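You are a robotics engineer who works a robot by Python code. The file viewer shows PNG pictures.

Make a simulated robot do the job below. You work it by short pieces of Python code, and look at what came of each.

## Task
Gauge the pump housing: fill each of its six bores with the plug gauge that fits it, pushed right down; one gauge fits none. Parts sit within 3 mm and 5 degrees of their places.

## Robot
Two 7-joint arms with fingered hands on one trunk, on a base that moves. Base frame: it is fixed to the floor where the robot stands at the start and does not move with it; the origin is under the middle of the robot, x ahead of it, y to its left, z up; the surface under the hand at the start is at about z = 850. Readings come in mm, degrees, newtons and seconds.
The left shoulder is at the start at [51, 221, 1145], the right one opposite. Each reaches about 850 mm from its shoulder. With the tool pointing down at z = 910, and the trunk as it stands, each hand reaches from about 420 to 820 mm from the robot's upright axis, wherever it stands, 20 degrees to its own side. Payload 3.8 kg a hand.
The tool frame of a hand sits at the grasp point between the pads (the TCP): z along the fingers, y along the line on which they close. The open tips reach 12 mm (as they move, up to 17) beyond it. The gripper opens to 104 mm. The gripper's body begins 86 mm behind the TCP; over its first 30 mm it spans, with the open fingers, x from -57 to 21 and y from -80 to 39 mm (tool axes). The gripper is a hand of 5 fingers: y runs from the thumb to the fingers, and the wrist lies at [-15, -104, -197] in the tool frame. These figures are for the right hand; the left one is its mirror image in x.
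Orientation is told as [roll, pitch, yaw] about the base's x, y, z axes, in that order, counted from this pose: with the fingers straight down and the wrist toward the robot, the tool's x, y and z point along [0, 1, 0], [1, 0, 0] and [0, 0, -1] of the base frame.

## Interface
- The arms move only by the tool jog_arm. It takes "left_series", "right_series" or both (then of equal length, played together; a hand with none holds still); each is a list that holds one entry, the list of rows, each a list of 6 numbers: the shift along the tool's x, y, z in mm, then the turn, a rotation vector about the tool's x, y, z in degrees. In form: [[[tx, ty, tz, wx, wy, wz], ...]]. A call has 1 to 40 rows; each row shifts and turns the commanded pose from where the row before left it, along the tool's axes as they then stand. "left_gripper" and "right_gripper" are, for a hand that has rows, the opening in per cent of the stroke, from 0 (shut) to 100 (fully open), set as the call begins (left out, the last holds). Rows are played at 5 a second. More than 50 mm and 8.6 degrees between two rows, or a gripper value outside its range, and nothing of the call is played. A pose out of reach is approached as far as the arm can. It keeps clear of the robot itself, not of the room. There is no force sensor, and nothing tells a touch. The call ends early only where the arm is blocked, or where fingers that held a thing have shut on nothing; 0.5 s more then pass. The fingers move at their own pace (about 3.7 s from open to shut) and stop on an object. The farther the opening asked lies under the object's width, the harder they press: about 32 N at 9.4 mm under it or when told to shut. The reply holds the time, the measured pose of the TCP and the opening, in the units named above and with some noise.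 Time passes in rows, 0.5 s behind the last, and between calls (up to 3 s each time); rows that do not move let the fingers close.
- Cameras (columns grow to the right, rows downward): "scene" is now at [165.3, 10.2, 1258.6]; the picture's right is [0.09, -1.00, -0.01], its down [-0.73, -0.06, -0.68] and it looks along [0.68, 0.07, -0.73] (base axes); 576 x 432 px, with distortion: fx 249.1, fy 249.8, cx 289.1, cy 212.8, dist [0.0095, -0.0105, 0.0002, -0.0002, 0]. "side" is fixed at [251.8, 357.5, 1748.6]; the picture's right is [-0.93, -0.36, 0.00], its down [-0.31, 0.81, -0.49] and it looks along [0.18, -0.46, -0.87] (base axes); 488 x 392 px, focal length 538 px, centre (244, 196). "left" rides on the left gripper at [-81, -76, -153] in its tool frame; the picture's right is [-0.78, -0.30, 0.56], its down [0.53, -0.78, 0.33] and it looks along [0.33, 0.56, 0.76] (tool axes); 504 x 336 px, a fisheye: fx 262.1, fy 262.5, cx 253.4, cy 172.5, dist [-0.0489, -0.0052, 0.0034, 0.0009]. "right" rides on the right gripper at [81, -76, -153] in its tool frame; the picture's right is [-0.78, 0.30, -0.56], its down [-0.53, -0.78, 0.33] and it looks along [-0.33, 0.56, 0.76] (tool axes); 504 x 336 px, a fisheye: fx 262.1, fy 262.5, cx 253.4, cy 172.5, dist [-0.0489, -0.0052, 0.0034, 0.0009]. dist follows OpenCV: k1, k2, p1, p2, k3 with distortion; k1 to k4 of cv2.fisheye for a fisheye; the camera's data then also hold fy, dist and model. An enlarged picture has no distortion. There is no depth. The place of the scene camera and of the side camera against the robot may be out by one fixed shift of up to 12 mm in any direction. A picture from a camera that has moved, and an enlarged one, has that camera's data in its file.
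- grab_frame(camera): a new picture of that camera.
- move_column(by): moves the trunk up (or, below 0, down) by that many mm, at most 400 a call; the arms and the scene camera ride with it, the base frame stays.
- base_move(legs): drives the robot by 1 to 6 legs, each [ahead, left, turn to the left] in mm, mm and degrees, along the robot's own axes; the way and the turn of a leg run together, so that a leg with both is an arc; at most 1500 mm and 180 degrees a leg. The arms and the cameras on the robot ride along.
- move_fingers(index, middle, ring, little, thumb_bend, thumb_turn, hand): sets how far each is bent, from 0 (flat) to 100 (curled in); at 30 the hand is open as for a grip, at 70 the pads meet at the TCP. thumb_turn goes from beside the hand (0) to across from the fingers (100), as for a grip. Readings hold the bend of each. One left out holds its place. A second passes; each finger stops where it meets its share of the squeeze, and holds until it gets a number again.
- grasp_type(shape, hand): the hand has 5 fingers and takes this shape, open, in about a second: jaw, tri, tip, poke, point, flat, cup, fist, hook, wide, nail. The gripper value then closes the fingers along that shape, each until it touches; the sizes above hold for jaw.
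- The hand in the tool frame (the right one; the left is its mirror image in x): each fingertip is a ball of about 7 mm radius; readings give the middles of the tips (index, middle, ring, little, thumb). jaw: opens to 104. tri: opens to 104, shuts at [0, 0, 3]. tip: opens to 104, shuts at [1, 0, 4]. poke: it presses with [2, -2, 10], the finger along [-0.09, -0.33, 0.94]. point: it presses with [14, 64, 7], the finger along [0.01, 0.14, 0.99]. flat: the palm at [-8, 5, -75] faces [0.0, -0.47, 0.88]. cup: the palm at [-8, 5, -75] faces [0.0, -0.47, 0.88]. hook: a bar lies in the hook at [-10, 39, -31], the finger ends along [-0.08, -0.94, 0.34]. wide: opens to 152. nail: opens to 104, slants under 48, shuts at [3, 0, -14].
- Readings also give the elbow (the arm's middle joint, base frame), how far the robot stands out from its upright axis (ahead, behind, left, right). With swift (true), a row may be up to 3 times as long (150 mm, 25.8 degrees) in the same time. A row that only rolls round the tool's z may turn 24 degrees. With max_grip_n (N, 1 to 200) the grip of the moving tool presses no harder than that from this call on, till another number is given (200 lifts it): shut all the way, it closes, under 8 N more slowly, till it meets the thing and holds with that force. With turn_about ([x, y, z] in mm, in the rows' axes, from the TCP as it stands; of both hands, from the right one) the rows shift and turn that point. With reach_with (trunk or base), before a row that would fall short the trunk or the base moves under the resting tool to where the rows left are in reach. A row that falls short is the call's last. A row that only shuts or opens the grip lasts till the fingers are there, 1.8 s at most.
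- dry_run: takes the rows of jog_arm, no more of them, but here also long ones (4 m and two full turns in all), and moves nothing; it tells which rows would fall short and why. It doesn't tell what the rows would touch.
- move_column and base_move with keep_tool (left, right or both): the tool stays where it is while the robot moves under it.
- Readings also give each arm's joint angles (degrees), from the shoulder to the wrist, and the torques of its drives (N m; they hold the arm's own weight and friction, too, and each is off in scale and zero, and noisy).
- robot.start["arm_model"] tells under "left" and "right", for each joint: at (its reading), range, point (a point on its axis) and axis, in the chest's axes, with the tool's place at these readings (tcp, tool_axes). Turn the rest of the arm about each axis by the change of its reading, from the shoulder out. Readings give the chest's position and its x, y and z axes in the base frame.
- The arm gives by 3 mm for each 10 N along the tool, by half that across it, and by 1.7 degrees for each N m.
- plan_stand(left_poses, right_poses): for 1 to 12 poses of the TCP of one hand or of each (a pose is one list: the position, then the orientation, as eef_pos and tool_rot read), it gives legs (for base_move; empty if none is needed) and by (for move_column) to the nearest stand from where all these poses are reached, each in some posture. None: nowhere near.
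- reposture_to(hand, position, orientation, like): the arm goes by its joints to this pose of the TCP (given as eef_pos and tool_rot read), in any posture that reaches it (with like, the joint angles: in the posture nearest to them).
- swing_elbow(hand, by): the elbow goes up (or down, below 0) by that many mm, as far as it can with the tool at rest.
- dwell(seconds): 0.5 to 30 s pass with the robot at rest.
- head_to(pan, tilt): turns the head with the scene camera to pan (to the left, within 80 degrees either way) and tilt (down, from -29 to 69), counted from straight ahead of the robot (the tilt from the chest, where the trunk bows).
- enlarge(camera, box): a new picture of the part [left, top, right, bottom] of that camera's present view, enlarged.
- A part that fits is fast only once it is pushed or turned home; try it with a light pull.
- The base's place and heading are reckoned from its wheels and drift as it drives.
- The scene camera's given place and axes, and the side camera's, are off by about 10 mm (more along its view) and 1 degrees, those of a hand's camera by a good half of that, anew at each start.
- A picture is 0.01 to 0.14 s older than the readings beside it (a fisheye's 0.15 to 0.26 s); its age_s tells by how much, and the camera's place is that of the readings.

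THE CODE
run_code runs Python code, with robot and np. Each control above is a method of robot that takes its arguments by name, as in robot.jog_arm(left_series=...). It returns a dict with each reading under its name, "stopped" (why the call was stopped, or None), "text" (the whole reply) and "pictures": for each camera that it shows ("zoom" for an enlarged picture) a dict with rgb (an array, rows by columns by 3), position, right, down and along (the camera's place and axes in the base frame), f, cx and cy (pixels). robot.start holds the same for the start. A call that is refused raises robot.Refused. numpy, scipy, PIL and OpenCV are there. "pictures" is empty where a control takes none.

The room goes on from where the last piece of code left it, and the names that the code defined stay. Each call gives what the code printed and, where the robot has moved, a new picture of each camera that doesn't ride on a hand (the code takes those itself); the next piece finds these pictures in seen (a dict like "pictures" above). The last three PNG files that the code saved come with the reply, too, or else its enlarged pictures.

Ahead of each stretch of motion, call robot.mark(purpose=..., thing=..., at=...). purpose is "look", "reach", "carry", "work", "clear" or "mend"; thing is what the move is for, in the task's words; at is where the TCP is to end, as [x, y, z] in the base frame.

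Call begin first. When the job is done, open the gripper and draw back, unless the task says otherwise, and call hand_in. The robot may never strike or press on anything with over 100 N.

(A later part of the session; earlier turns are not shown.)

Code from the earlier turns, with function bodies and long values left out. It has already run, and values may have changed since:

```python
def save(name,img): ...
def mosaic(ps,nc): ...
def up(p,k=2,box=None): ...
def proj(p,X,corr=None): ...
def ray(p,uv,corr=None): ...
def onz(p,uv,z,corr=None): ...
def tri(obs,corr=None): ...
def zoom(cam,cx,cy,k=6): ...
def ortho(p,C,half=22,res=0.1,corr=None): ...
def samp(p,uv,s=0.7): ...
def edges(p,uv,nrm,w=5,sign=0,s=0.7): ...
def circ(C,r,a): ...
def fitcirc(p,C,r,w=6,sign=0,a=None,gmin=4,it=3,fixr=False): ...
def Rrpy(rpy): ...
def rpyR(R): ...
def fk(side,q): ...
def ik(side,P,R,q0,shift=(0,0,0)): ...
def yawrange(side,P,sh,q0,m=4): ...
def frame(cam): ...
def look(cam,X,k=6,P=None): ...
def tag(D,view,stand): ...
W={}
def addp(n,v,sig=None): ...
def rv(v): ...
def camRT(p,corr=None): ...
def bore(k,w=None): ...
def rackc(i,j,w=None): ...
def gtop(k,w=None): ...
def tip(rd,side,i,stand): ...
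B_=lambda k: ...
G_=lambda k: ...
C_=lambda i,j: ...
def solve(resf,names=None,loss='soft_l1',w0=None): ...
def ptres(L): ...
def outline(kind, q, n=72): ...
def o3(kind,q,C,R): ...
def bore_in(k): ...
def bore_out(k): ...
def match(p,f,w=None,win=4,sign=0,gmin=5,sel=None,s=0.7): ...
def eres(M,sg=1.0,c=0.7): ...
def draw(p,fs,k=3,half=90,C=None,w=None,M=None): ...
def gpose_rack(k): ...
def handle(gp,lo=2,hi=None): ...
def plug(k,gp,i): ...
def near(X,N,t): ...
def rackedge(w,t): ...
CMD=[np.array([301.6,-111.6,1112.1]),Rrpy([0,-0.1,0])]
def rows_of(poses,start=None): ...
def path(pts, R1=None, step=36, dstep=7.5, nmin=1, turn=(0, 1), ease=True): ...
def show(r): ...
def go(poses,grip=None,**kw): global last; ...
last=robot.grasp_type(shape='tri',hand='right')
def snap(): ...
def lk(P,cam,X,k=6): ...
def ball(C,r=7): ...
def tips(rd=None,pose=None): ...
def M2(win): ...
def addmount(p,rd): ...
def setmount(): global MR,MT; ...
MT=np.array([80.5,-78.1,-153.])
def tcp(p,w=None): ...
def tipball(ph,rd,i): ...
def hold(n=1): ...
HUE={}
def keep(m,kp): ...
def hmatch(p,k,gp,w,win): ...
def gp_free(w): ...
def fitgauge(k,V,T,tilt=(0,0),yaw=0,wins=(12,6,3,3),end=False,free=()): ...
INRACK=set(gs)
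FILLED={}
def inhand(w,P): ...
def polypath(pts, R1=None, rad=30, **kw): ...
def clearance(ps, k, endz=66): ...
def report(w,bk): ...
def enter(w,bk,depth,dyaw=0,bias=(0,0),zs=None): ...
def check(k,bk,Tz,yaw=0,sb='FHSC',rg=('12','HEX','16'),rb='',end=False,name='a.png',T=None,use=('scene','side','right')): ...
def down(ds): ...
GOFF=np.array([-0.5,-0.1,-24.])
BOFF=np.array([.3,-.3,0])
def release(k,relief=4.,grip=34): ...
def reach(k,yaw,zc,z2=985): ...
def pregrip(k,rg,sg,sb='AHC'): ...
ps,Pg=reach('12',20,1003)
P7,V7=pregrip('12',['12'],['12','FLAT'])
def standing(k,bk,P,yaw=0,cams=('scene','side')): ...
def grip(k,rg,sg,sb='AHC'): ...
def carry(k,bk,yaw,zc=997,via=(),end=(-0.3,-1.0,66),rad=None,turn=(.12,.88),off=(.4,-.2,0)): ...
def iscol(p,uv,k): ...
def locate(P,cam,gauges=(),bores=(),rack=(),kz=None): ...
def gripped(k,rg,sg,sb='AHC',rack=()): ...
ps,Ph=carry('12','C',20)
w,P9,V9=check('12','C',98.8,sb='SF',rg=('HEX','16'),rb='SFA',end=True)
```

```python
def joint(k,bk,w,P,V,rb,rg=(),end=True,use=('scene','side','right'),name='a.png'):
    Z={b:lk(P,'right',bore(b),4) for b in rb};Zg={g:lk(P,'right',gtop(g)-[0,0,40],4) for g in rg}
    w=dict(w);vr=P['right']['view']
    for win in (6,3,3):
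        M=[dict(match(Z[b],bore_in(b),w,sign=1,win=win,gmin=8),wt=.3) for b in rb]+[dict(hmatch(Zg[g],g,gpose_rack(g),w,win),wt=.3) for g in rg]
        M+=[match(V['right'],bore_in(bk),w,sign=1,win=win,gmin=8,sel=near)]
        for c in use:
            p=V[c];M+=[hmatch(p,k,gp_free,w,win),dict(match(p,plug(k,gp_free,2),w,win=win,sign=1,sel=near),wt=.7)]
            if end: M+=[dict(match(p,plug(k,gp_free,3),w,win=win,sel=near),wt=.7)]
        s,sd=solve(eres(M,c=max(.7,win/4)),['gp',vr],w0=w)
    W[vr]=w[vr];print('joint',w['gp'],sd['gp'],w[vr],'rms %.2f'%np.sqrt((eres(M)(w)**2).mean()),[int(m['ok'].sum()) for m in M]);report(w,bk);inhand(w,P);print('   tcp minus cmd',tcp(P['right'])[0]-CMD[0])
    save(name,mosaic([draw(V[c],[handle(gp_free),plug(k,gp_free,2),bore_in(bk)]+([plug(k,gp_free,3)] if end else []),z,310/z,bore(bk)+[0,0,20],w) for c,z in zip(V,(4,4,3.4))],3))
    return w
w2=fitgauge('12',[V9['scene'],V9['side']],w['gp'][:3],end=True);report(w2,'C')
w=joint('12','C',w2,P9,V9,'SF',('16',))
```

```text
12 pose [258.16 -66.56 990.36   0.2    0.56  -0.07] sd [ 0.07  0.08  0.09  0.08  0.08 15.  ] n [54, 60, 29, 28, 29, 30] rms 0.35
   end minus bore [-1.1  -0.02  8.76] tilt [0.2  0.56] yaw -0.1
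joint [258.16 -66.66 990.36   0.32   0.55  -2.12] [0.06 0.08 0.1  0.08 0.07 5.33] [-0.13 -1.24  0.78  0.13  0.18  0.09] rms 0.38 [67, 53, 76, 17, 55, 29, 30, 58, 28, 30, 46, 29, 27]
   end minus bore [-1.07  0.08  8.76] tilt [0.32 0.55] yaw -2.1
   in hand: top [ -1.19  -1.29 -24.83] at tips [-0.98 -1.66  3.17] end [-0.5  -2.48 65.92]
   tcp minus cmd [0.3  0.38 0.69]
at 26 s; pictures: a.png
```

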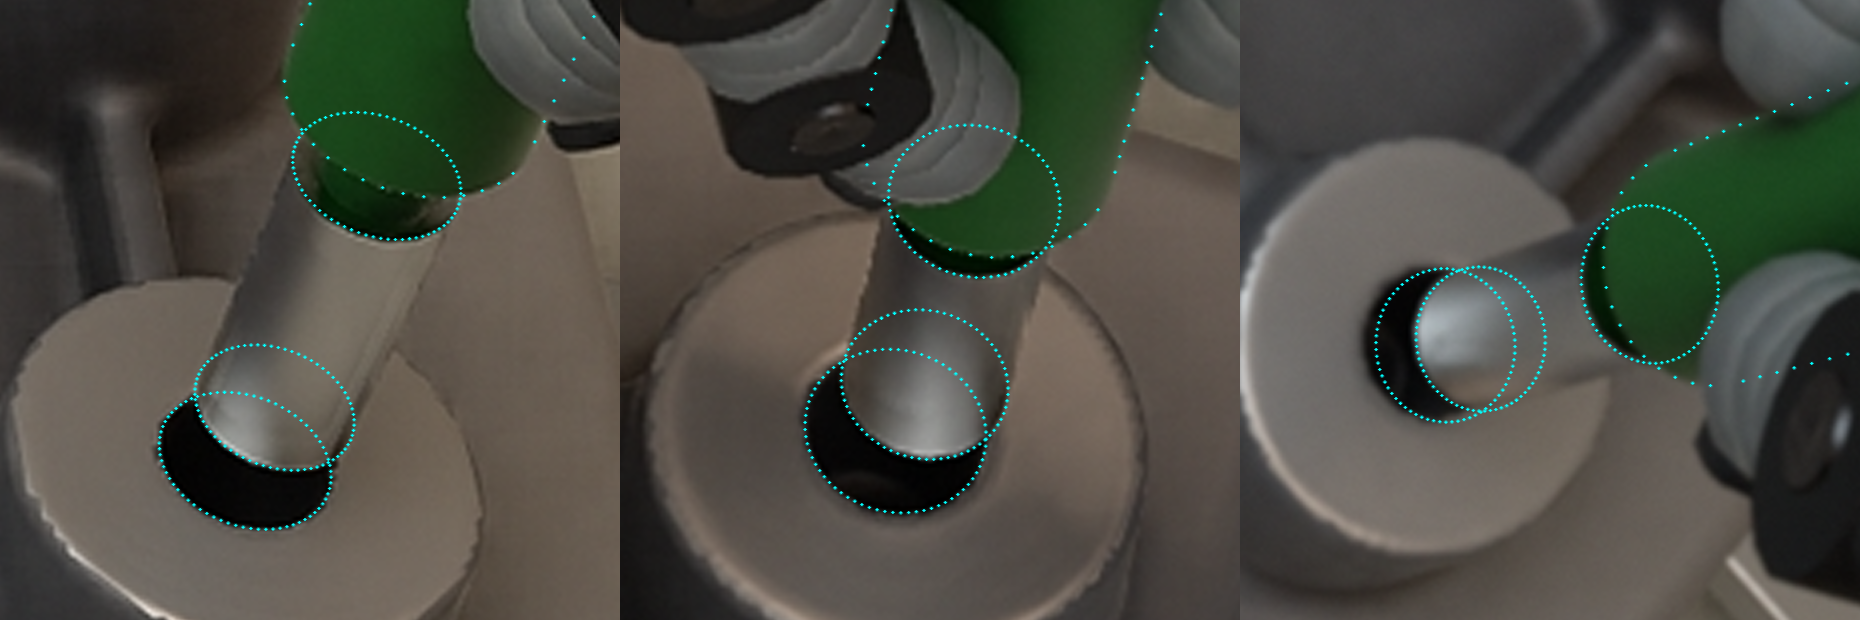

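```python
print([V9[c]['age_s'] for c in V9])
w,P10,V10=check('12','C',99.5,sb='SF',rg=('HEX','16'),rb='SFA',end=True)
w=joint('12','C',w,P10,V10,'SF',('16',))
print([V10[c]['age_s'] for c in V10],P10['right']['position']-P9['right']['position'])
```

```text
[0.043, 0.1, 0.209]
right [ 1.18 -1.7   0.11  0.08  0.08 -0.01] n [76, 76, 72, 72, 72] rms 0.34
   tcp seen [259.39 -65.37 966.75] [ 0.06 -0.22 20.03] minus cmd [0.58 0.03 1.9 ] [ 0.06 -0.22  0.03]
scene [ 0.03 -0.21  0.13  0.04 -0.   -0.02] n [72, 72] rms 0.17
12 pose [258.15 -66.62 990.33   0.16   0.48  -1.84] sd [0.07 0.08 0.1  0.09 0.08 8.81] n [53, 58, 35, 27, 29, 7, 28, 30, 29] rms 0.51
   end minus bore [-0.98 -0.13  8.73] tilt [0.16 0.48] yaw -1.8
   in hand: top [ -0.72  -1.5  -23.58] at tips [-0.6  -1.8   4.41] end [-0.32 -2.48 67.17]
joint [258.17 -66.67 990.38   0.29   0.52  -2.98] [0.07 0.08 0.1  0.08 0.08 5.32] [-0.12 -1.21  0.81  0.13  0.18  0.08] rms 0.38 [68, 56, 76, 17, 53, 26, 29, 57, 27, 30, 47, 29, 29]
   end minus bore [-1.02  0.03  8.78] tilt [0.29 0.52] yaw -3.0
   in hand: top [ -1.16  -1.31 -24.85] at tips [-0.96 -1.67  3.15] end [-0.51 -2.48 65.9 ]
   tcp minus cmd [0.34 0.34 0.69]
[0.043, 0.1, 0.209] [0. 0. 0.]
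at 26 s; pictures: a.png
```

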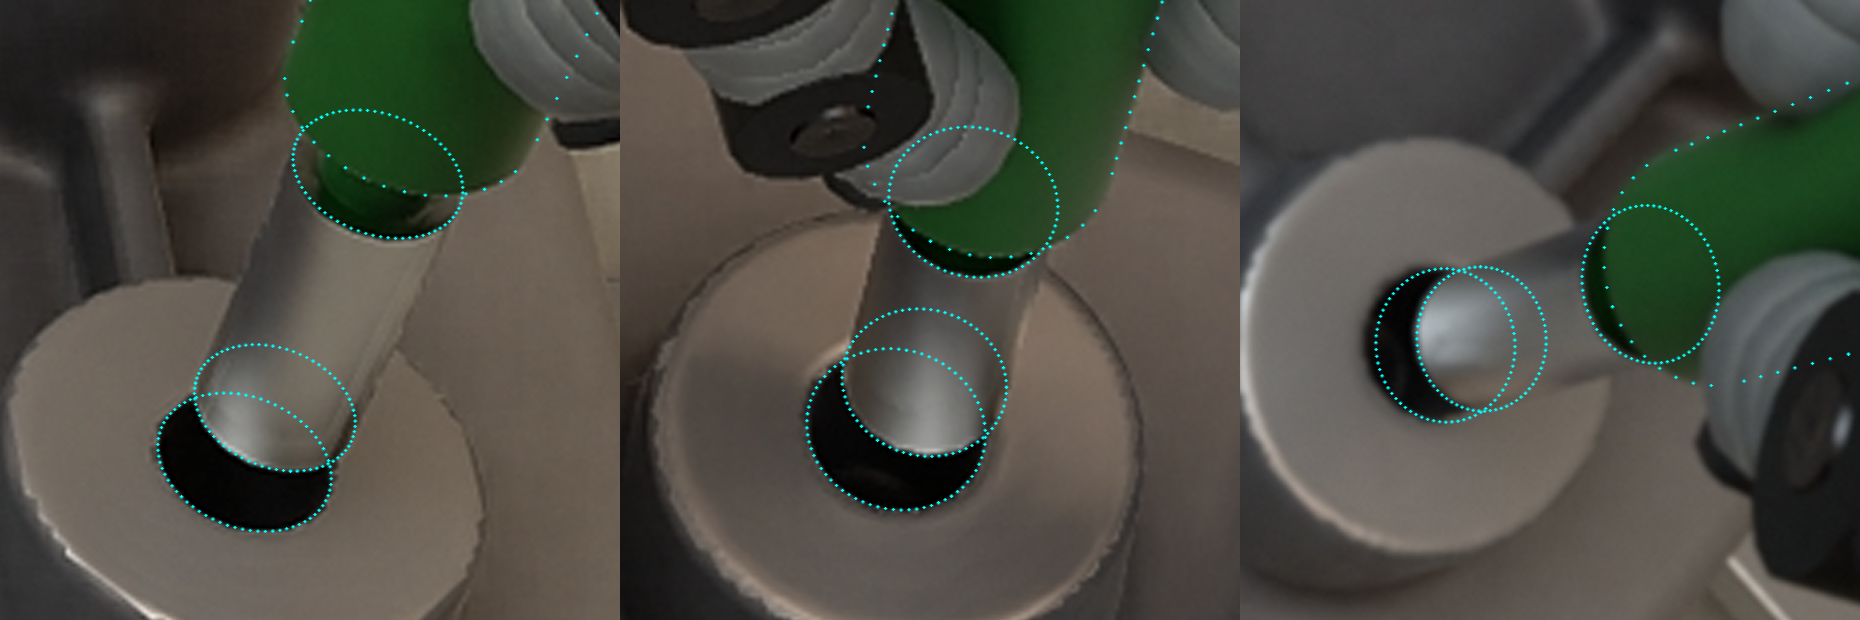

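```python
def quick(k,bk,Tz,yaw=0,sb='SF',name='a.png',cams=('scene','side')):
    P=snap();b=bore(bk);V={c:lk(P,c,b+[0,0,Tz/2],z) for c,z in (('scene',5.5),('side',6),('right',3.5))}
    locate(P,'scene',[],sb);best=None
    import io,contextlib
    for dz in (0,3,6,-3):
        with contextlib.redirect_stdout(io.StringIO()): w=fitgauge(k,[V[c] for c in cams],b+[0,0,Tz+dz],yaw=yaw)
        M=[hmatch(V[c],k,gp_free,w,3) for c in cams]+[match(V[c],plug(k,gp_free,2),w,win=3,sign=1,sel=near) for c in cams]
        sc=(np.abs(eres(M)(w))<.7).sum()
        if best is None or sc>best[0]: best=(sc,w)
    w=best[1];E=report(w,bk);print('   inliers',best[0],'top over boss %.2f'%(w['gp'][2]-b[2]))
    save(name,mosaic([draw(V[c],[handle(gp_free),plug(k,gp_free,2)] if c!='right' else [bore_out(bk)],z,310/z,b+[0,0,Tz*.35],w) for c,z in zip(V,(2.6,2.6,2))],3))
    return w,b[2]-E[2]
def home(d,over=4.):
    L=18.7-d+over;go(down(np.array([.22,.28,.24,.17,.09])*L))
robot.mark(purpose='work',thing='plug gauge 12 into its bore',at=[float(x) for x in CMD[0]-[0,0,28]])
go(enter(w,'C',6,bias=(-.1,0)))
w,d=quick('12','C',85,name='b.png')
assert d>4.5
home(d)
w,d=quick('12','C',72)
```

```text
t 27.0 stop None pos [258.2, -65.9, 951.3] rot [-0.5, -0.2, 20.0] | cmd [259.13 -65.1  950.07] [-0.45 -0.39 20.  ] w 10.7
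  bend [70.0, 69.0, 100.0, 100.0, 64.0, 100.0] tips [[8.9, 8.9, 2.9], [-9.3, 9.7, 2.6], [-26.0, -4.4, -65.6], [-37.1, -6.2, -71.2], [-0.1, -14.7, 2.5]]
  q [68.5, 61.3, -59.1, 137.2, -125.4, 79.4, -129.5] tau [9.05, 3.18, 7.52, 2.13, -0.64, -0.45, 0.08] chest [-153.0, 57.2, 1150.4]
scene [ 0.06 -0.2   0.11  0.03  0.01 -0.03] n [72, 72] rms 0.17
   end minus bore [ 0.23 -0.06 -5.57] tilt [ 0.52 -0.01] yaw 0.0
   inliers 149 top over boss 85.18
t 28.5 stop None pos [258.3, -64.7, 938.3] rot [-0.7, -0.4, 20.1] | cmd [259.13 -65.1  932.95] [-0.45 -0.39 20.  ] w 10.0
  bend [70.0, 69.0, 100.0, 100.0, 64.0, 100.0] tips [[9.2, 6.8, 2.7], [-11.3, 9.3, 3.1], [-26.0, -4.4, -65.6], [-37.1, -6.2, -71.2], [0.3, -14.3, 1.2]]
  q [66.8, 61.5, -60.4, 137.1, -128.0, 77.7, -129.1] tau [7.18, 2.86, 5.65, 1.68, -0.34, 0.16, 0.06] chest [-153.6, 57.5, 1150.5]
scene [ 0.04 -0.22  0.13  0.04  0.   -0.03] n [72, 72] rms 0.17
   end minus bore [  0.28   0.12 -18.45] tilt [0.26 0.13] yaw 0.0
   inliers 123 top over boss 72.30
at 28 s; pictures: scene, side, b.png, a.png
```

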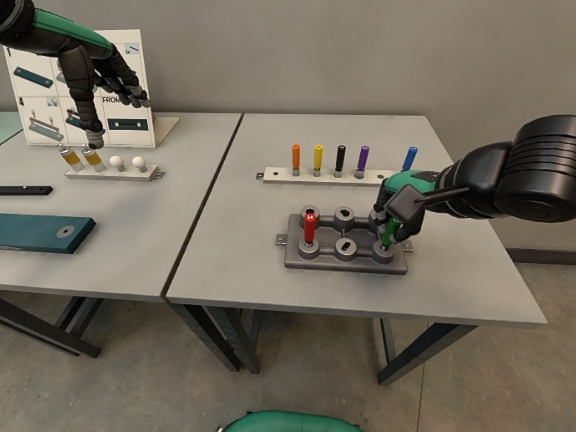

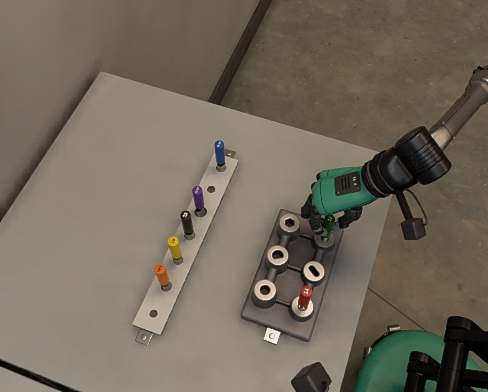

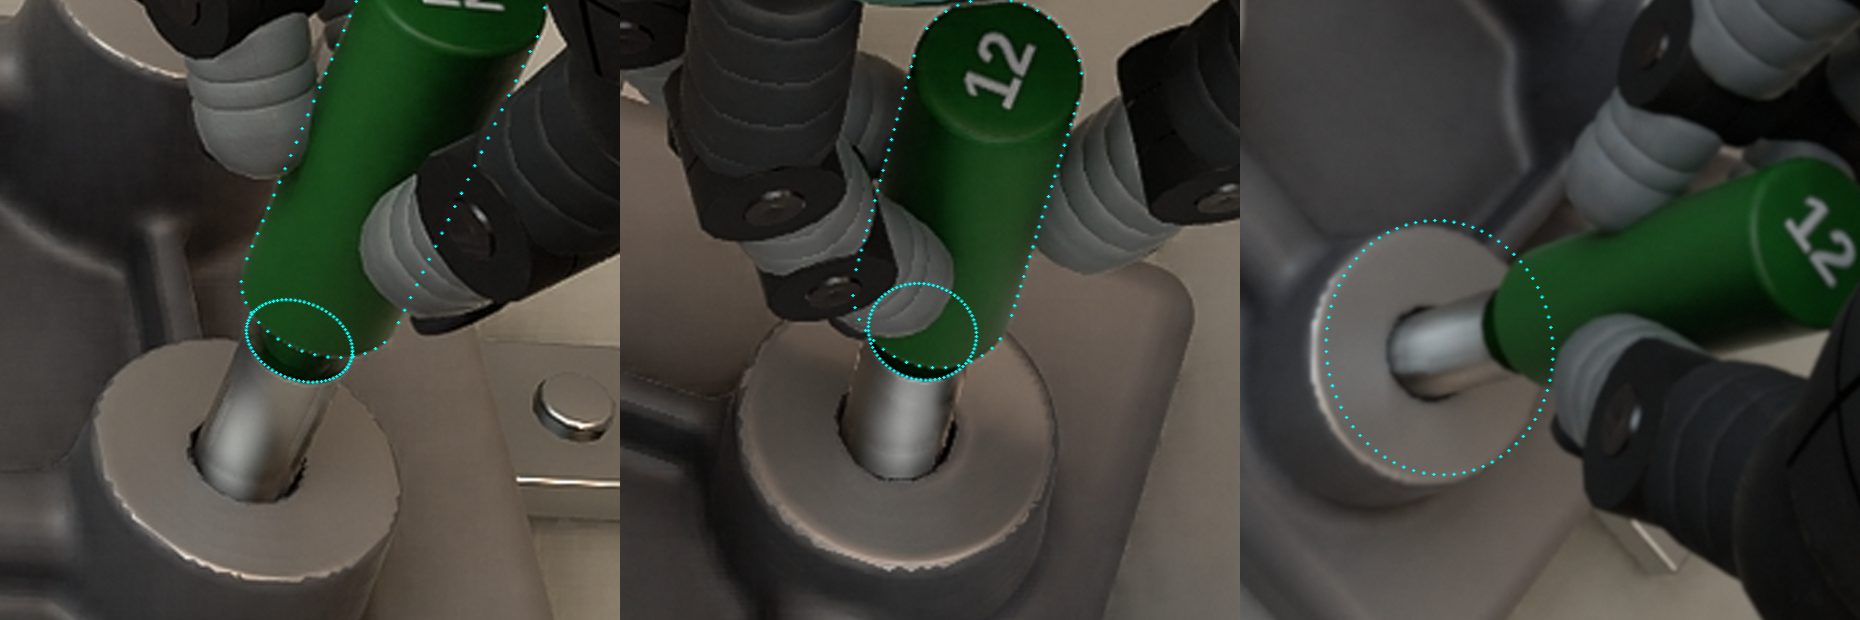

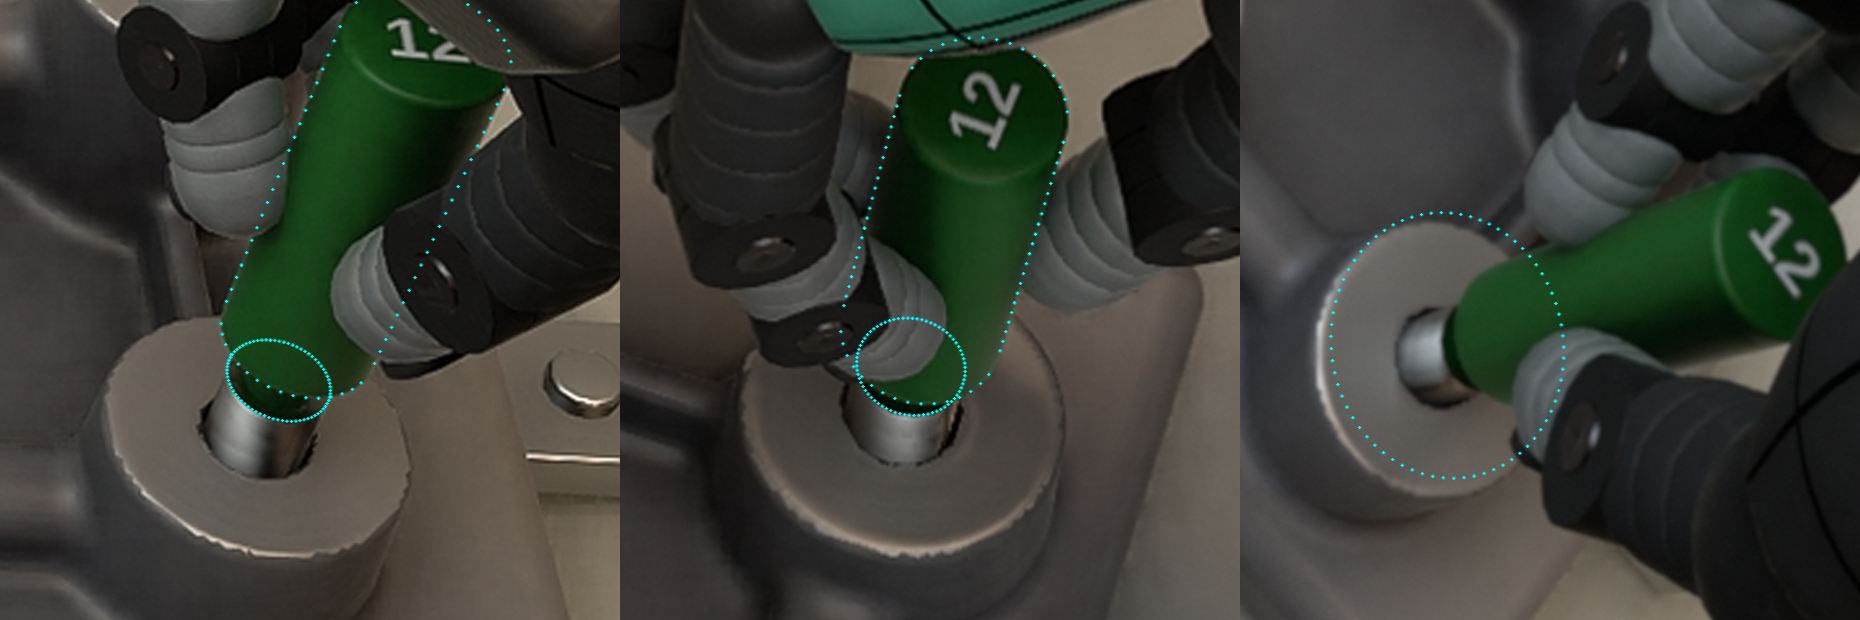

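```python
FILLED['C']='12';GOFF=np.array([-0.6,-0.9,-24.]);BOFF=np.array([.3,-.5,0])
_polypath=polypath
def polypath(*a,**k):
    ps=_polypath(*a,**k);(p1,_),(p2,R)=ps[-2:]
    return ps[:-1]+[(p2+(p1-p2)*.12,R),(p2,R)]
release('12',4)
ps,Pg=reach('SLOT',-25,1003)
robot.mark(purpose='reach',thing='plug gauge SLOT',at=[float(x) for x in Pg])
go(ps)
P11,V11=pregrip('SLOT',['SLOT','18','16'],['HEX','16'],'FHS')
standing('12','C',P11);
```

```text
t 29.5 stop None pos [258.3, -65.1, 936.5] rot [-0.6, -0.3, 20.0] | cmd [259.13 -65.1  936.95] [-0.45 -0.39 20.  ] w 28.5
  bend [60.0, 60.0, 100.0, 100.0, 58.0, 100.0] tips [[8.7, 20.3, 3.2], [-10.7, 21.3, 2.8], [-25.0, -7.3, -63.3], [-36.8, -7.9, -69.5], [-1.0, -23.2, 3.4]]
  q [66.9, 61.7, -60.2, 137.2, -127.7, 77.9, -129.2] tau [9.53, 2.43, 7.72, 2.19, -0.4, -0.22, 0.06] chest [-152.9, 57.2, 1150.4]
15 [[259.0, -65.0, 942.0], [259.0, -65.0, 957.0], [259.0, -65.0, 980.0], [281.0, -64.0, 998.0], [313.0, -61.0, 999.0], [345.0, -59.0, 996.0], [376.0, -57.0, 994.0], [408.0, -55.0, 991.0], [439.0, -52.0, 989.0], [470.0, -50.0, 981.0], [491.0, -49.0, 960.0], [491.0, -49.0, 937.0], [491.0, -49.0, 923.0], [491.0, -49.0, 919.0], [491.0, -49.0, 919.0]]
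t 33.1 stop None pos [490.5, -49.0, 919.3] rot [-0.2, 0.0, -24.9] | cmd [491.1  -48.81 918.92] [  0.   0. -25.] w 37.5
  bend [57.0, 57.0, 95.0, 96.0, 55.0, 100.0] tips [[8.9, 23.4, 2.3], [-8.8, 24.4, 3.2], [-24.8, -6.4, -54.3], [-36.3, -8.2, -61.9], [-0.5, -25.9, 3.2]]
  q [80.9, 21.8, -68.9, 75.9, -144.8, 88.6, -108.3] tau [16.02, -0.41, 7.18, 3.57, -0.69, -0.19, 0.16] chest [-153.1, 57.3, 1150.9]
right [ 0.2   0.5  -0.83  0.05 -0.01 -0.04] n [56, 73, 58] rms 0.44
   tcp seen [490.36 -50.21 919.49] [ -0.31  -0.13 -24.94] minus cmd [-0.74 -1.4   0.57] [-0.31 -0.13  0.06]
scene [ 0.03 -0.61  0.53 -0.02  0.02 -0.  ] n [76, 76, 72, 72, 72] rms 0.20
   handle top in tool frame [  0.53  -0.28 -23.43]
12 pose [258.3  -66.17 963.     0.13  -0.04  -0.05] sd [ 0.06  0.07  0.09  0.1   0.1  15.  ] n [76, 71, 29, 30] rms 0.35
   top over the boss 72.15
at 33 s; pictures: scene, side, a.png
```

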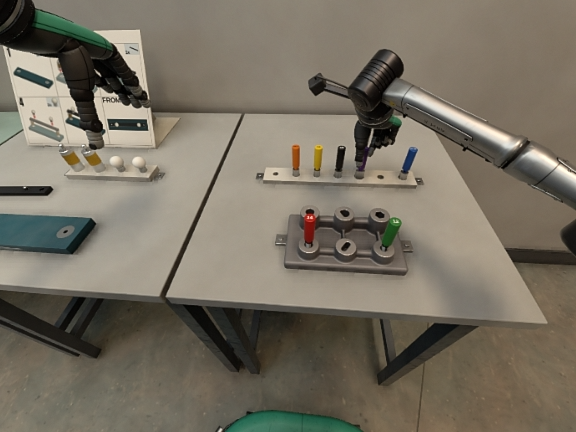

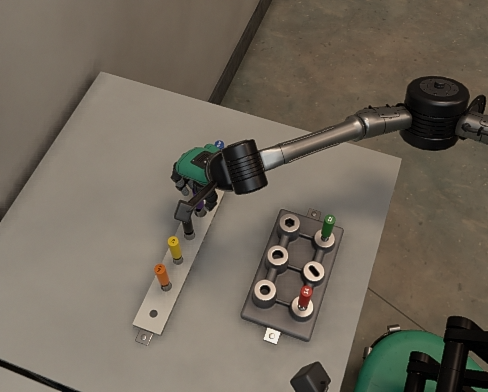

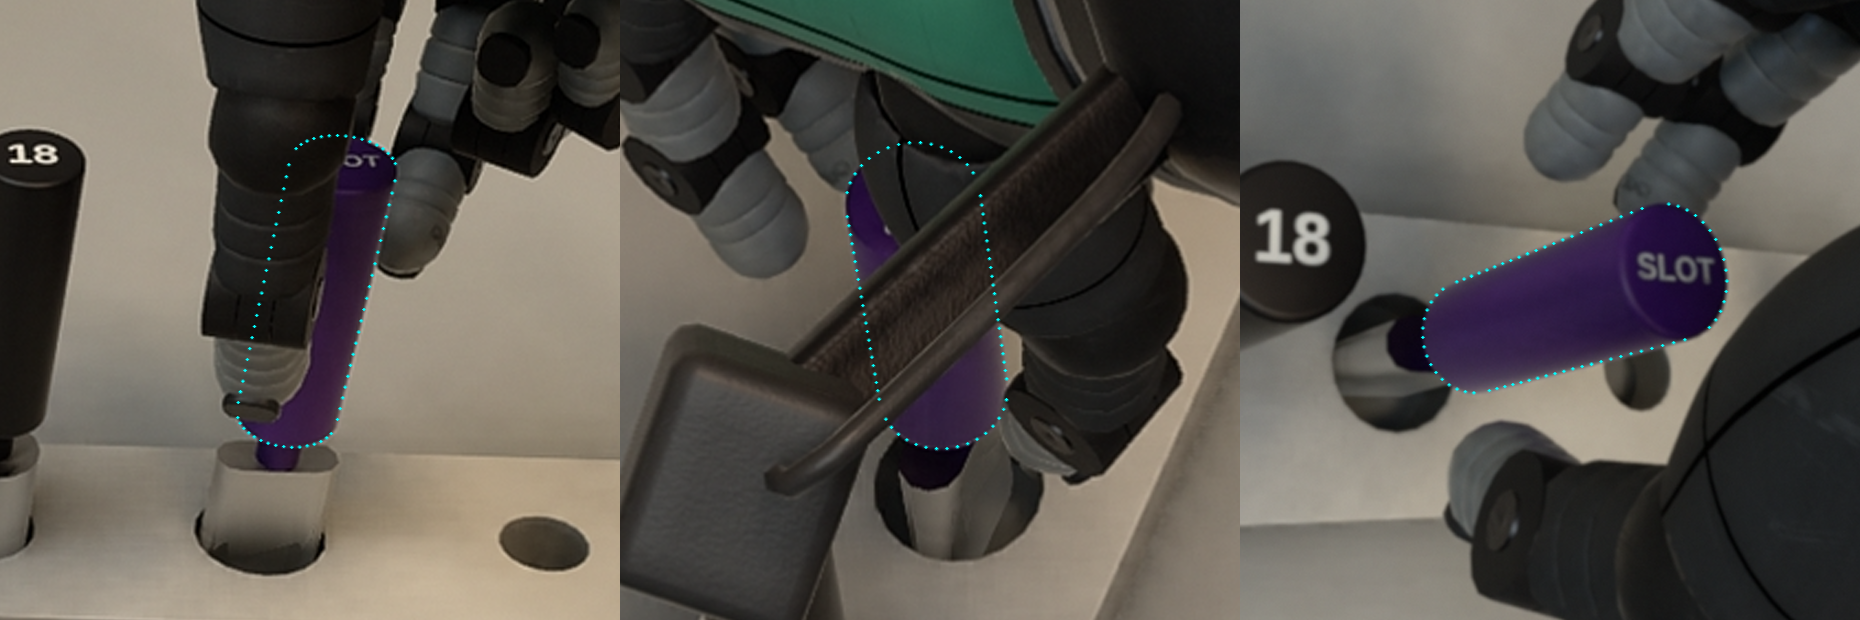

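```python
def close(k,P):
    p,R=tcp(P['right']);d=(gtop(k)-R@GOFF-p)*[1,1,0];print('centring',d)
    if np.linalg.norm(d)<.6: go(hold(1),grip=0,max_grip_n=20)
    else: go([(CMD[0]+d,CMD[1].copy())]*7,grip=0,max_grip_n=20)
close('SLOT',P11)
w,P12,V12,IH=gripped('SLOT',['18','16'],['HEX','16'],'FHS',rack=[(0,0)])
```

```text
centring [ 1.04  0.76 -0.  ]
t 35.0 stop None pos [491.8, -49.8, 919.7] rot [-0.1, 0.0, -24.9] | cmd [492.14 -48.05 918.92] [  0.   0. -25.] w 12.2
  bend [70.0, 65.0, 95.0, 96.0, 62.0, 100.0] tips [[8.8, 6.7, 4.3], [-9.1, 12.8, 3.7], [-24.8, -6.4, -54.3], [-36.3, -8.2, -61.9], [0.2, -18.3, 2.5]]
  q [81.0, 21.6, -68.9, 75.5, -144.8, 88.4, -108.5] tau [16.21, 0.12, 7.71, 3.67, -0.63, -0.11, 0.14] chest [-153.1, 57.3, 1150.9]
right [-0.16  0.79 -0.09 -0.04  0.1  -0.08] n [74, 55, 31] rms 0.42
   tcp seen [491.97 -50.21 918.4 ] [ -0.2   -0.15 -24.93] minus cmd [-0.17 -2.16 -0.53] [-0.2  -0.15  0.07]
scene [ 0.05 -0.61  0.47 -0.02  0.02 -0.  ] n [76, 76, 72, 72, 72] rms 0.19
SLOT pose [489.54 -50.4  941.92   0.22  -0.49   0.73] sd [0.08 0.16 0.13 0.15 0.11 1.17] n [40, 11, 50, 33, 25, 21] rms 0.55
   in hand: top [ -1.28  -2.06 -23.53] at tips [-0.98 -1.96  4.47] end [-0.32 -1.74 67.23]
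   moved [-0.8  -0.93 -1.  ]
at 35 s; pictures: scene, side, b.png
```

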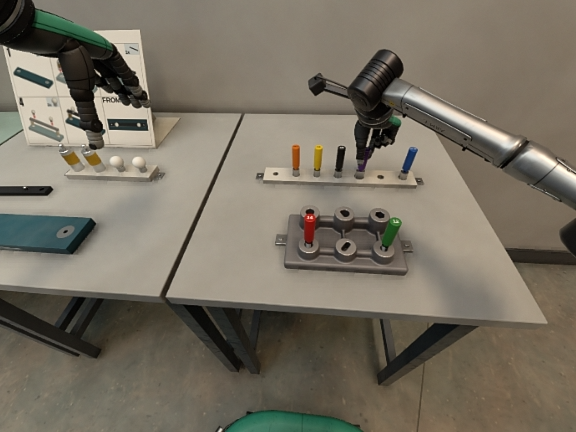

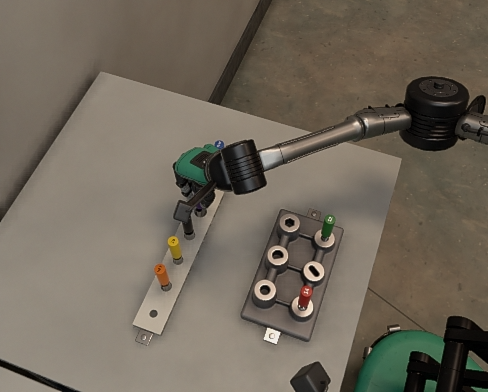

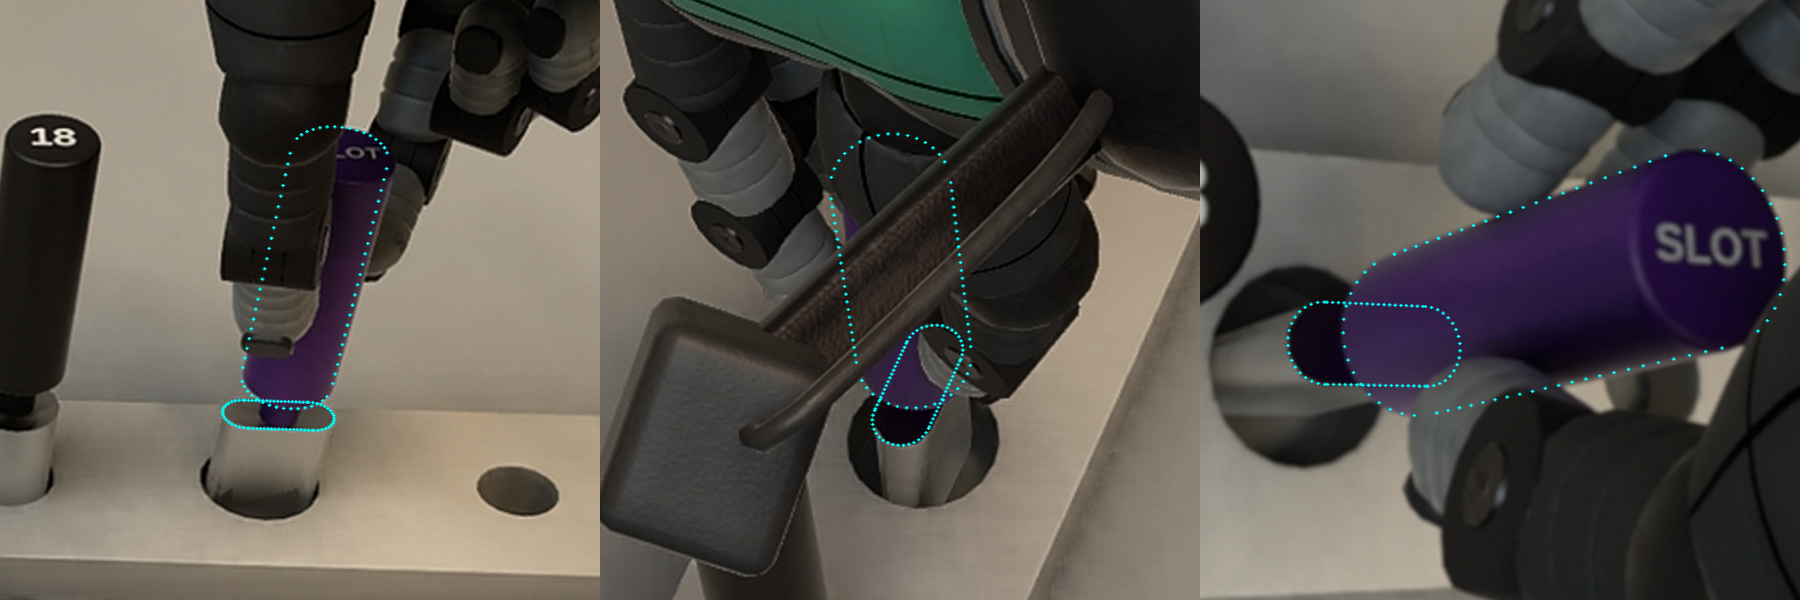

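```python
go(hold(1),grip=0)
w,P12,V12,IH=gripped('SLOT',['18','16'],['HEX','16'],'FHS',rack=[(0,0)])
assert last['right_gripper_width']<11.3
ps,Ph=carry('SLOT','S',-25+55.7-w['gp'][5],end=(-.4,-2,66),turn=(.15,.85))
robot.mark(purpose='carry',thing='plug gauge SLOT',at=[float(x) for x in Ph-[0,0,27]])
go(ps);INRACK.discard('SLOT')
w,P13,V13=check('SLOT','S',98.8,yaw=55.7,sb='H',rg=('HEX','16'),rb='A',end=True)
w=joint('SLOT','S',w,P13,V13,'A',('HEX',))
```

```text
t 35.7 stop None pos [491.7, -49.8, 919.7] rot [-0.1, 0.0, -24.8] | cmd [492.14 -48.05 918.92] [  0.   0. -25.] w 10.2
  bend [72.0, 66.0, 99.0, 100.0, 65.0, 100.0] tips [[7.8, 0.8, 2.1], [-9.1, 12.8, 3.7], [-24.5, -7.5, -61.6], [-35.8, -7.9, -66.4], [1.0, -12.8, 2.3]]
  q [81.0, 21.6, -68.9, 75.5, -144.8, 88.4, -108.5] tau [16.34, 0.51, 7.66, 3.64, -0.56, -0.12, 0.03] chest [-153.1, 57.3, 1150.9]
right [-0.2   0.84  0.04 -0.05  0.1  -0.09] n [73, 54, 31] rms 0.41
   tcp seen [491.95 -50.27 918.16] [ -0.2   -0.14 -24.94] minus cmd [-0.19 -2.22 -0.76] [-0.2  -0.14  0.06]
scene [ 0.01 -0.59  0.49 -0.02  0.01 -0.  ] n [76, 76, 72, 72, 72] rms 0.19
SLOT pose [491.48 -48.72 943.28  -4.09   3.09 -10.77] sd [0.34 0.31 0.15 0.35 0.4  1.62] n [27, 9, 21, 30, 18, 13] rms 0.53
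   in hand: top [  1.12  -1.02 -25.12] at tips [-1.23 -1.61  2.77] end [-6.49 -2.94 65.3 ]
   moved [1.15 0.75 0.35]
Traceback (most recent call last):
  File "code36", line 3, in <module>
    w,P12,V12,IH=gripped('SLOT',['18','16'],['HEX','16'],'FHS',rack=[(0,0)])
                 ~~~~~~~^^^^^^^^^^^^^^^^^^^^^^^^^^^^^^^^^^^^^^^^^^^^^^^^^^^^
  File "code30", line 24, in gripped
    assert 5<last['right_gripper_width']<14 and np.abs(w['gp'][3:5]).max()<3
           ^^^^^^^^^^^^^^^^^^^^^^^^^^^^^^^^^^^^^^^^^^^^^^^^^^^^^^^^^^^^^^^^^
AssertionError
at 36 s; pictures: scene, side, b.png
```

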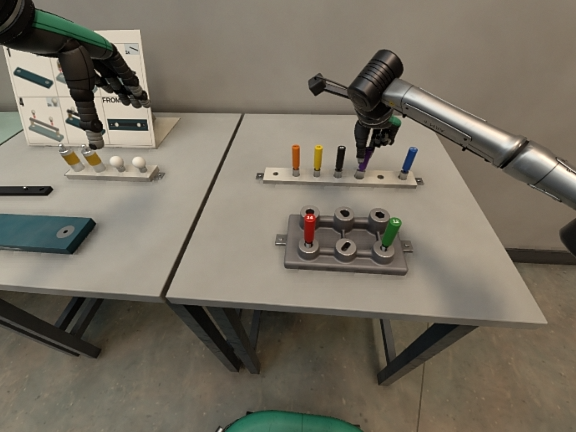

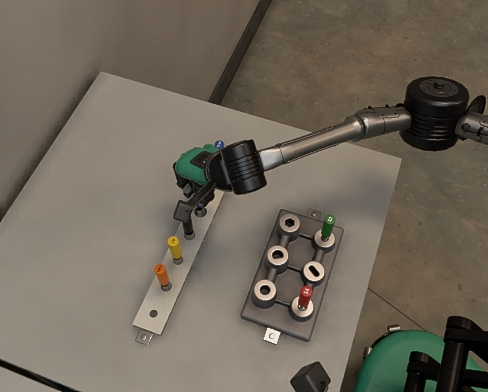

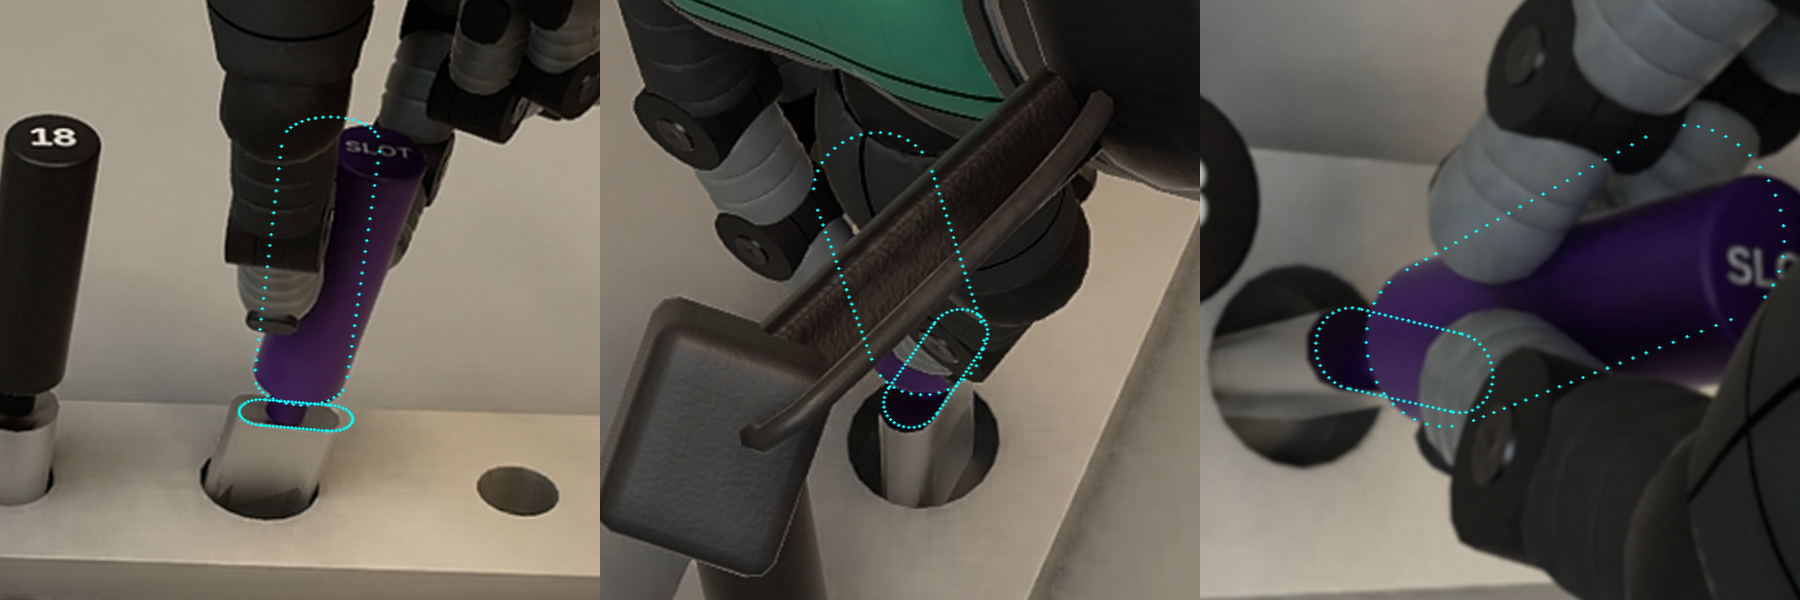

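```python
g=gtop('SLOT')
w=fitgauge('SLOT',list(V12.values()),g+[-2,-8,0],tilt=(5,-1),yaw=-5);inhand(w,P12)
save('b.png',mosaic([draw(V12[c],[handle(gp_free),plug('SLOT',gp_free,2)],2,150,g-[0,0,35],w) for c in V12],3))
```

```text
SLOT pose [491.36 -54.98 941.53   5.79   1.79  -6.37] sd [0.32 0.85 0.19 1.03 0.37 1.53] n [29, 13, 33, 18, 20, 12] rms 0.55
   in hand: top [ -4.66   1.52 -23.11] at tips [-2.37 -0.53  4.72] end [ 2.77 -5.13 67.1 ]
at 36 s; pictures: b.png
```

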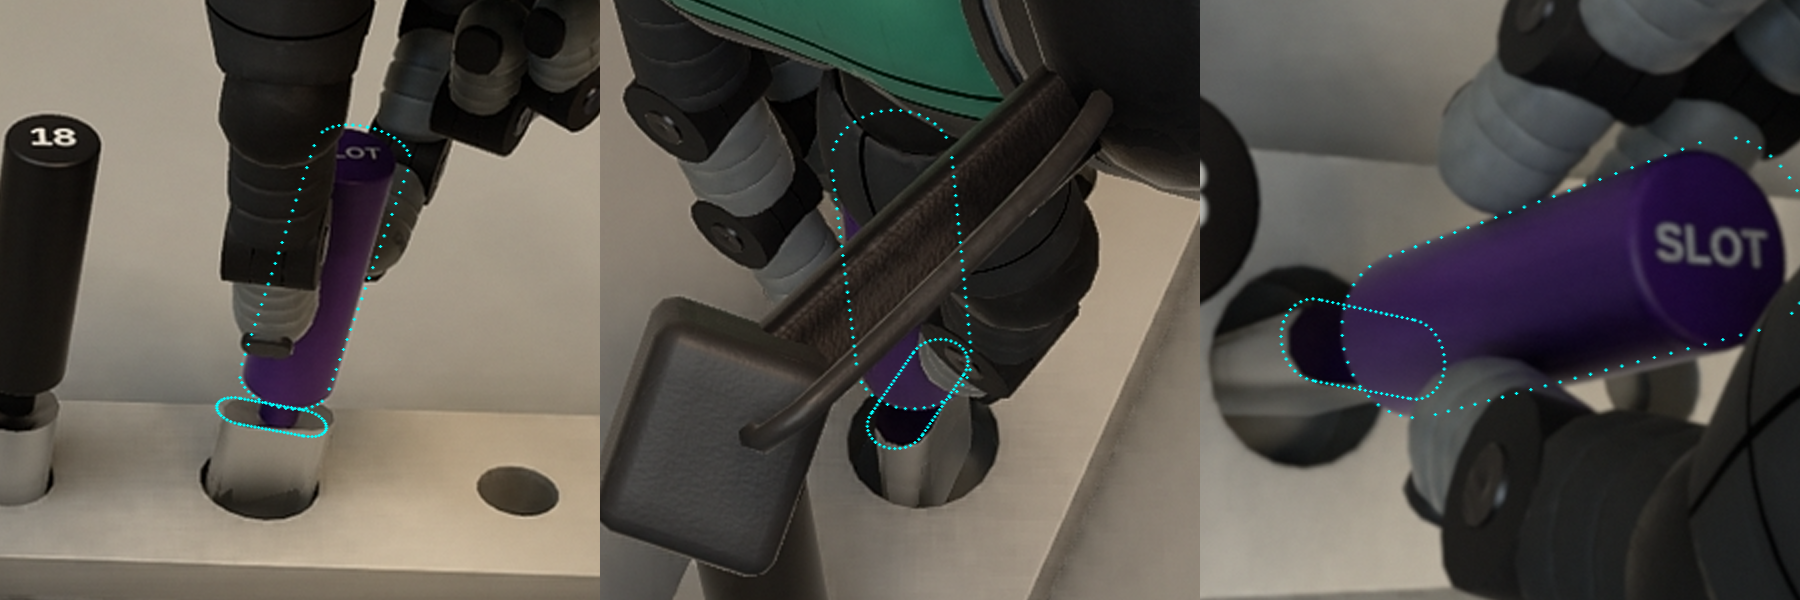

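```python
P12=snap();locate(P12,'right',['18','16'],rack=[(0,0)]);locate(P12,'scene',['HEX','16'],'FHS')
V12={c:lk(P12,c,g-[0,0,35],z) for c,z in (('scene',6),('side',6),('right',3.5))}
w=fitgauge('SLOT',list(V12.values()),g+[-2,-8,0],tilt=(5,-1),yaw=-5);inhand(w,P12);print(w['gp'][:3]-g)
save('b.png',mosaic([draw(V12[c],[handle(gp_free),plug('SLOT',gp_free,2)],2,150,g-[0,4,35],w) for c in V12],3))
```

```text
right [-0.2   0.84  0.06 -0.05  0.1  -0.09] n [73, 54, 31] rms 0.40
   tcp seen [491.96 -50.28 918.15] [ -0.21  -0.14 -24.93] minus cmd [-0.18 -2.23 -0.78] [-0.21 -0.14  0.07]
scene [ 0.01 -0.59  0.49 -0.02  0.01 -0.  ] n [76, 76, 72, 72, 72] rms 0.20
SLOT pose [487.57 -57.32 943.33   5.89  -1.28  -2.32] sd [0.12 0.17 0.11 0.22 0.16 1.2 ] n [55, 10, 32, 32, 25, 23] rms 0.43
   in hand: top [ -8.33  -0.95 -25.15] at tips [-5.36 -1.66  2.68] end [ 1.29 -3.26 65.07]
[-2.77 -7.85  0.4 ]
at 36 s; pictures: b.png
```

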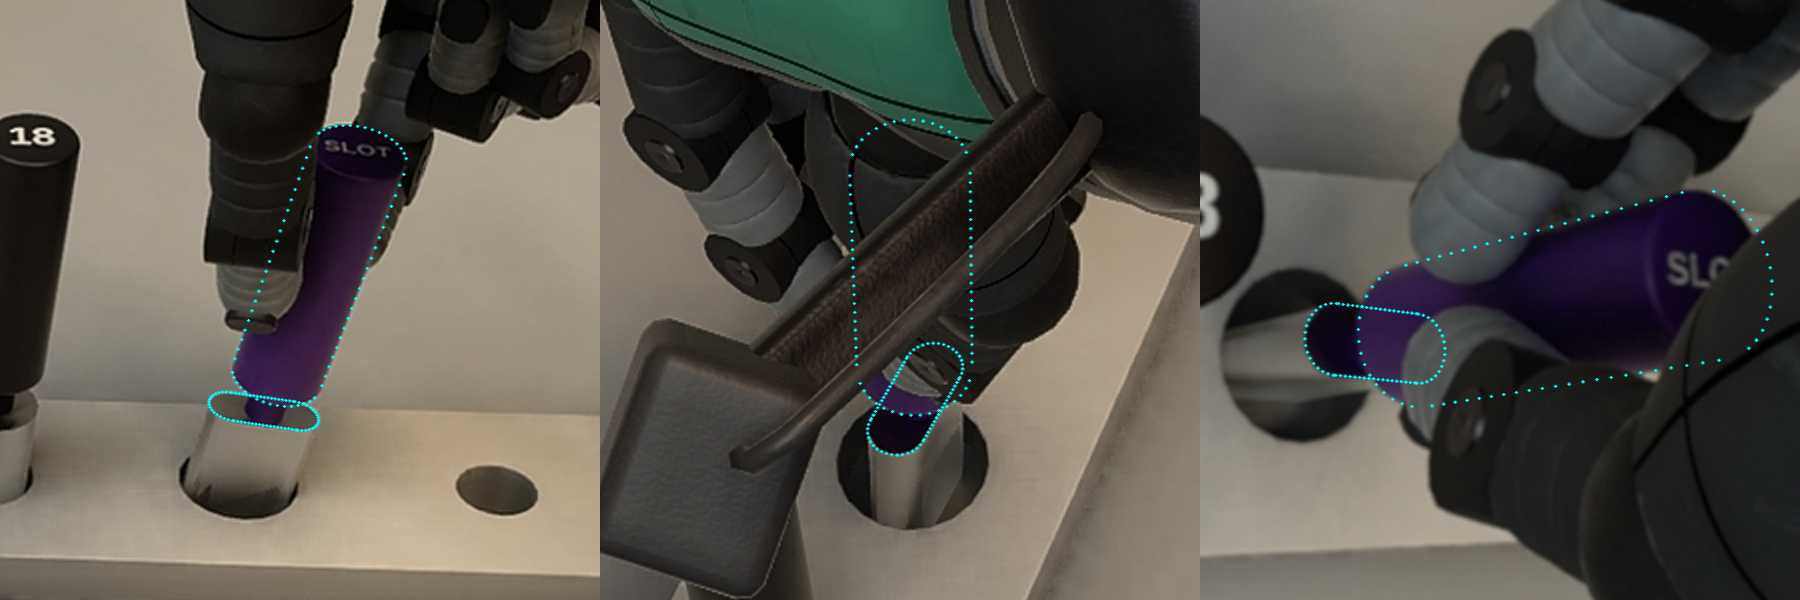

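```python
robot.mark(purpose='mend',thing='plug gauge SLOT',at=[float(x) for x in CMD[0]])
go(hold(1),grip=27)
P12=snap();locate(P12,'right',['18','16'],rack=[(0,0)]);locate(P12,'scene',['HEX','16'],'FHS')
V12={c:lk(P12,c,g-[0,0,35],z) for c,z in (('scene',6),('side',6),('right',3.5))}
w=fitgauge('SLOT',list(V12.values()),g,yaw=-1);inhand(w,P12);print(w['gp'][:3]-g)
save('b.png',mosaic([draw(V12[c],[handle(gp_free),plug('SLOT',gp_free,2)]+[tipball(P12['right'],last,i) for i in (0,1,4)],2,150,g-[0,0,30],w) for c in V12],3))
```

```text
t 37.4 stop None pos [491.7, -49.8, 919.7] rot [-0.1, 0.0, -24.8] | cmd [492.14 -48.05 918.92] [  0.   0. -25.] w 26.9
  bend [59.0, 59.0, 95.0, 96.0, 60.0, 100.0] tips [[8.6, 21.3, 4.8], [-8.4, 21.9, 4.1], [-24.9, -6.3, -56.5], [-35.7, -8.4, -61.6], [-0.5, -22.1, 3.0]]
  q [81.0, 21.6, -68.9, 75.5, -144.8, 88.4, -108.5] tau [16.22, 0.59, 7.6, 3.83, -0.65, -0.18, 0.15] chest [-153.1, 57.3, 1150.9]
right [-0.2   0.85 -0.1  -0.05  0.1  -0.09] n [73, 56, 31] rms 0.43
   tcp seen [491.88 -50.18 918.36] [ -0.2   -0.14 -24.93] minus cmd [-0.26 -2.13 -0.57] [-0.2  -0.14  0.07]
scene [ 0.01 -0.59  0.5  -0.02  0.01 -0.  ] n [76, 76, 72, 72, 72] rms 0.19
SLOT pose [489.96 -48.9  942.7    0.06   0.28  -2.2 ] sd [0.07 0.12 0.11 0.14 0.11 1.17] n [45, 18, 56, 34, 28, 23] rms 0.35
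   in hand: top [  0.27  -2.23 -24.35] at tips [ 0.33 -2.43  3.65] end [ 0.49 -2.89 66.4 ]
[-0.38  0.57 -0.22]
at 37 s; pictures: scene, side, b.png
```

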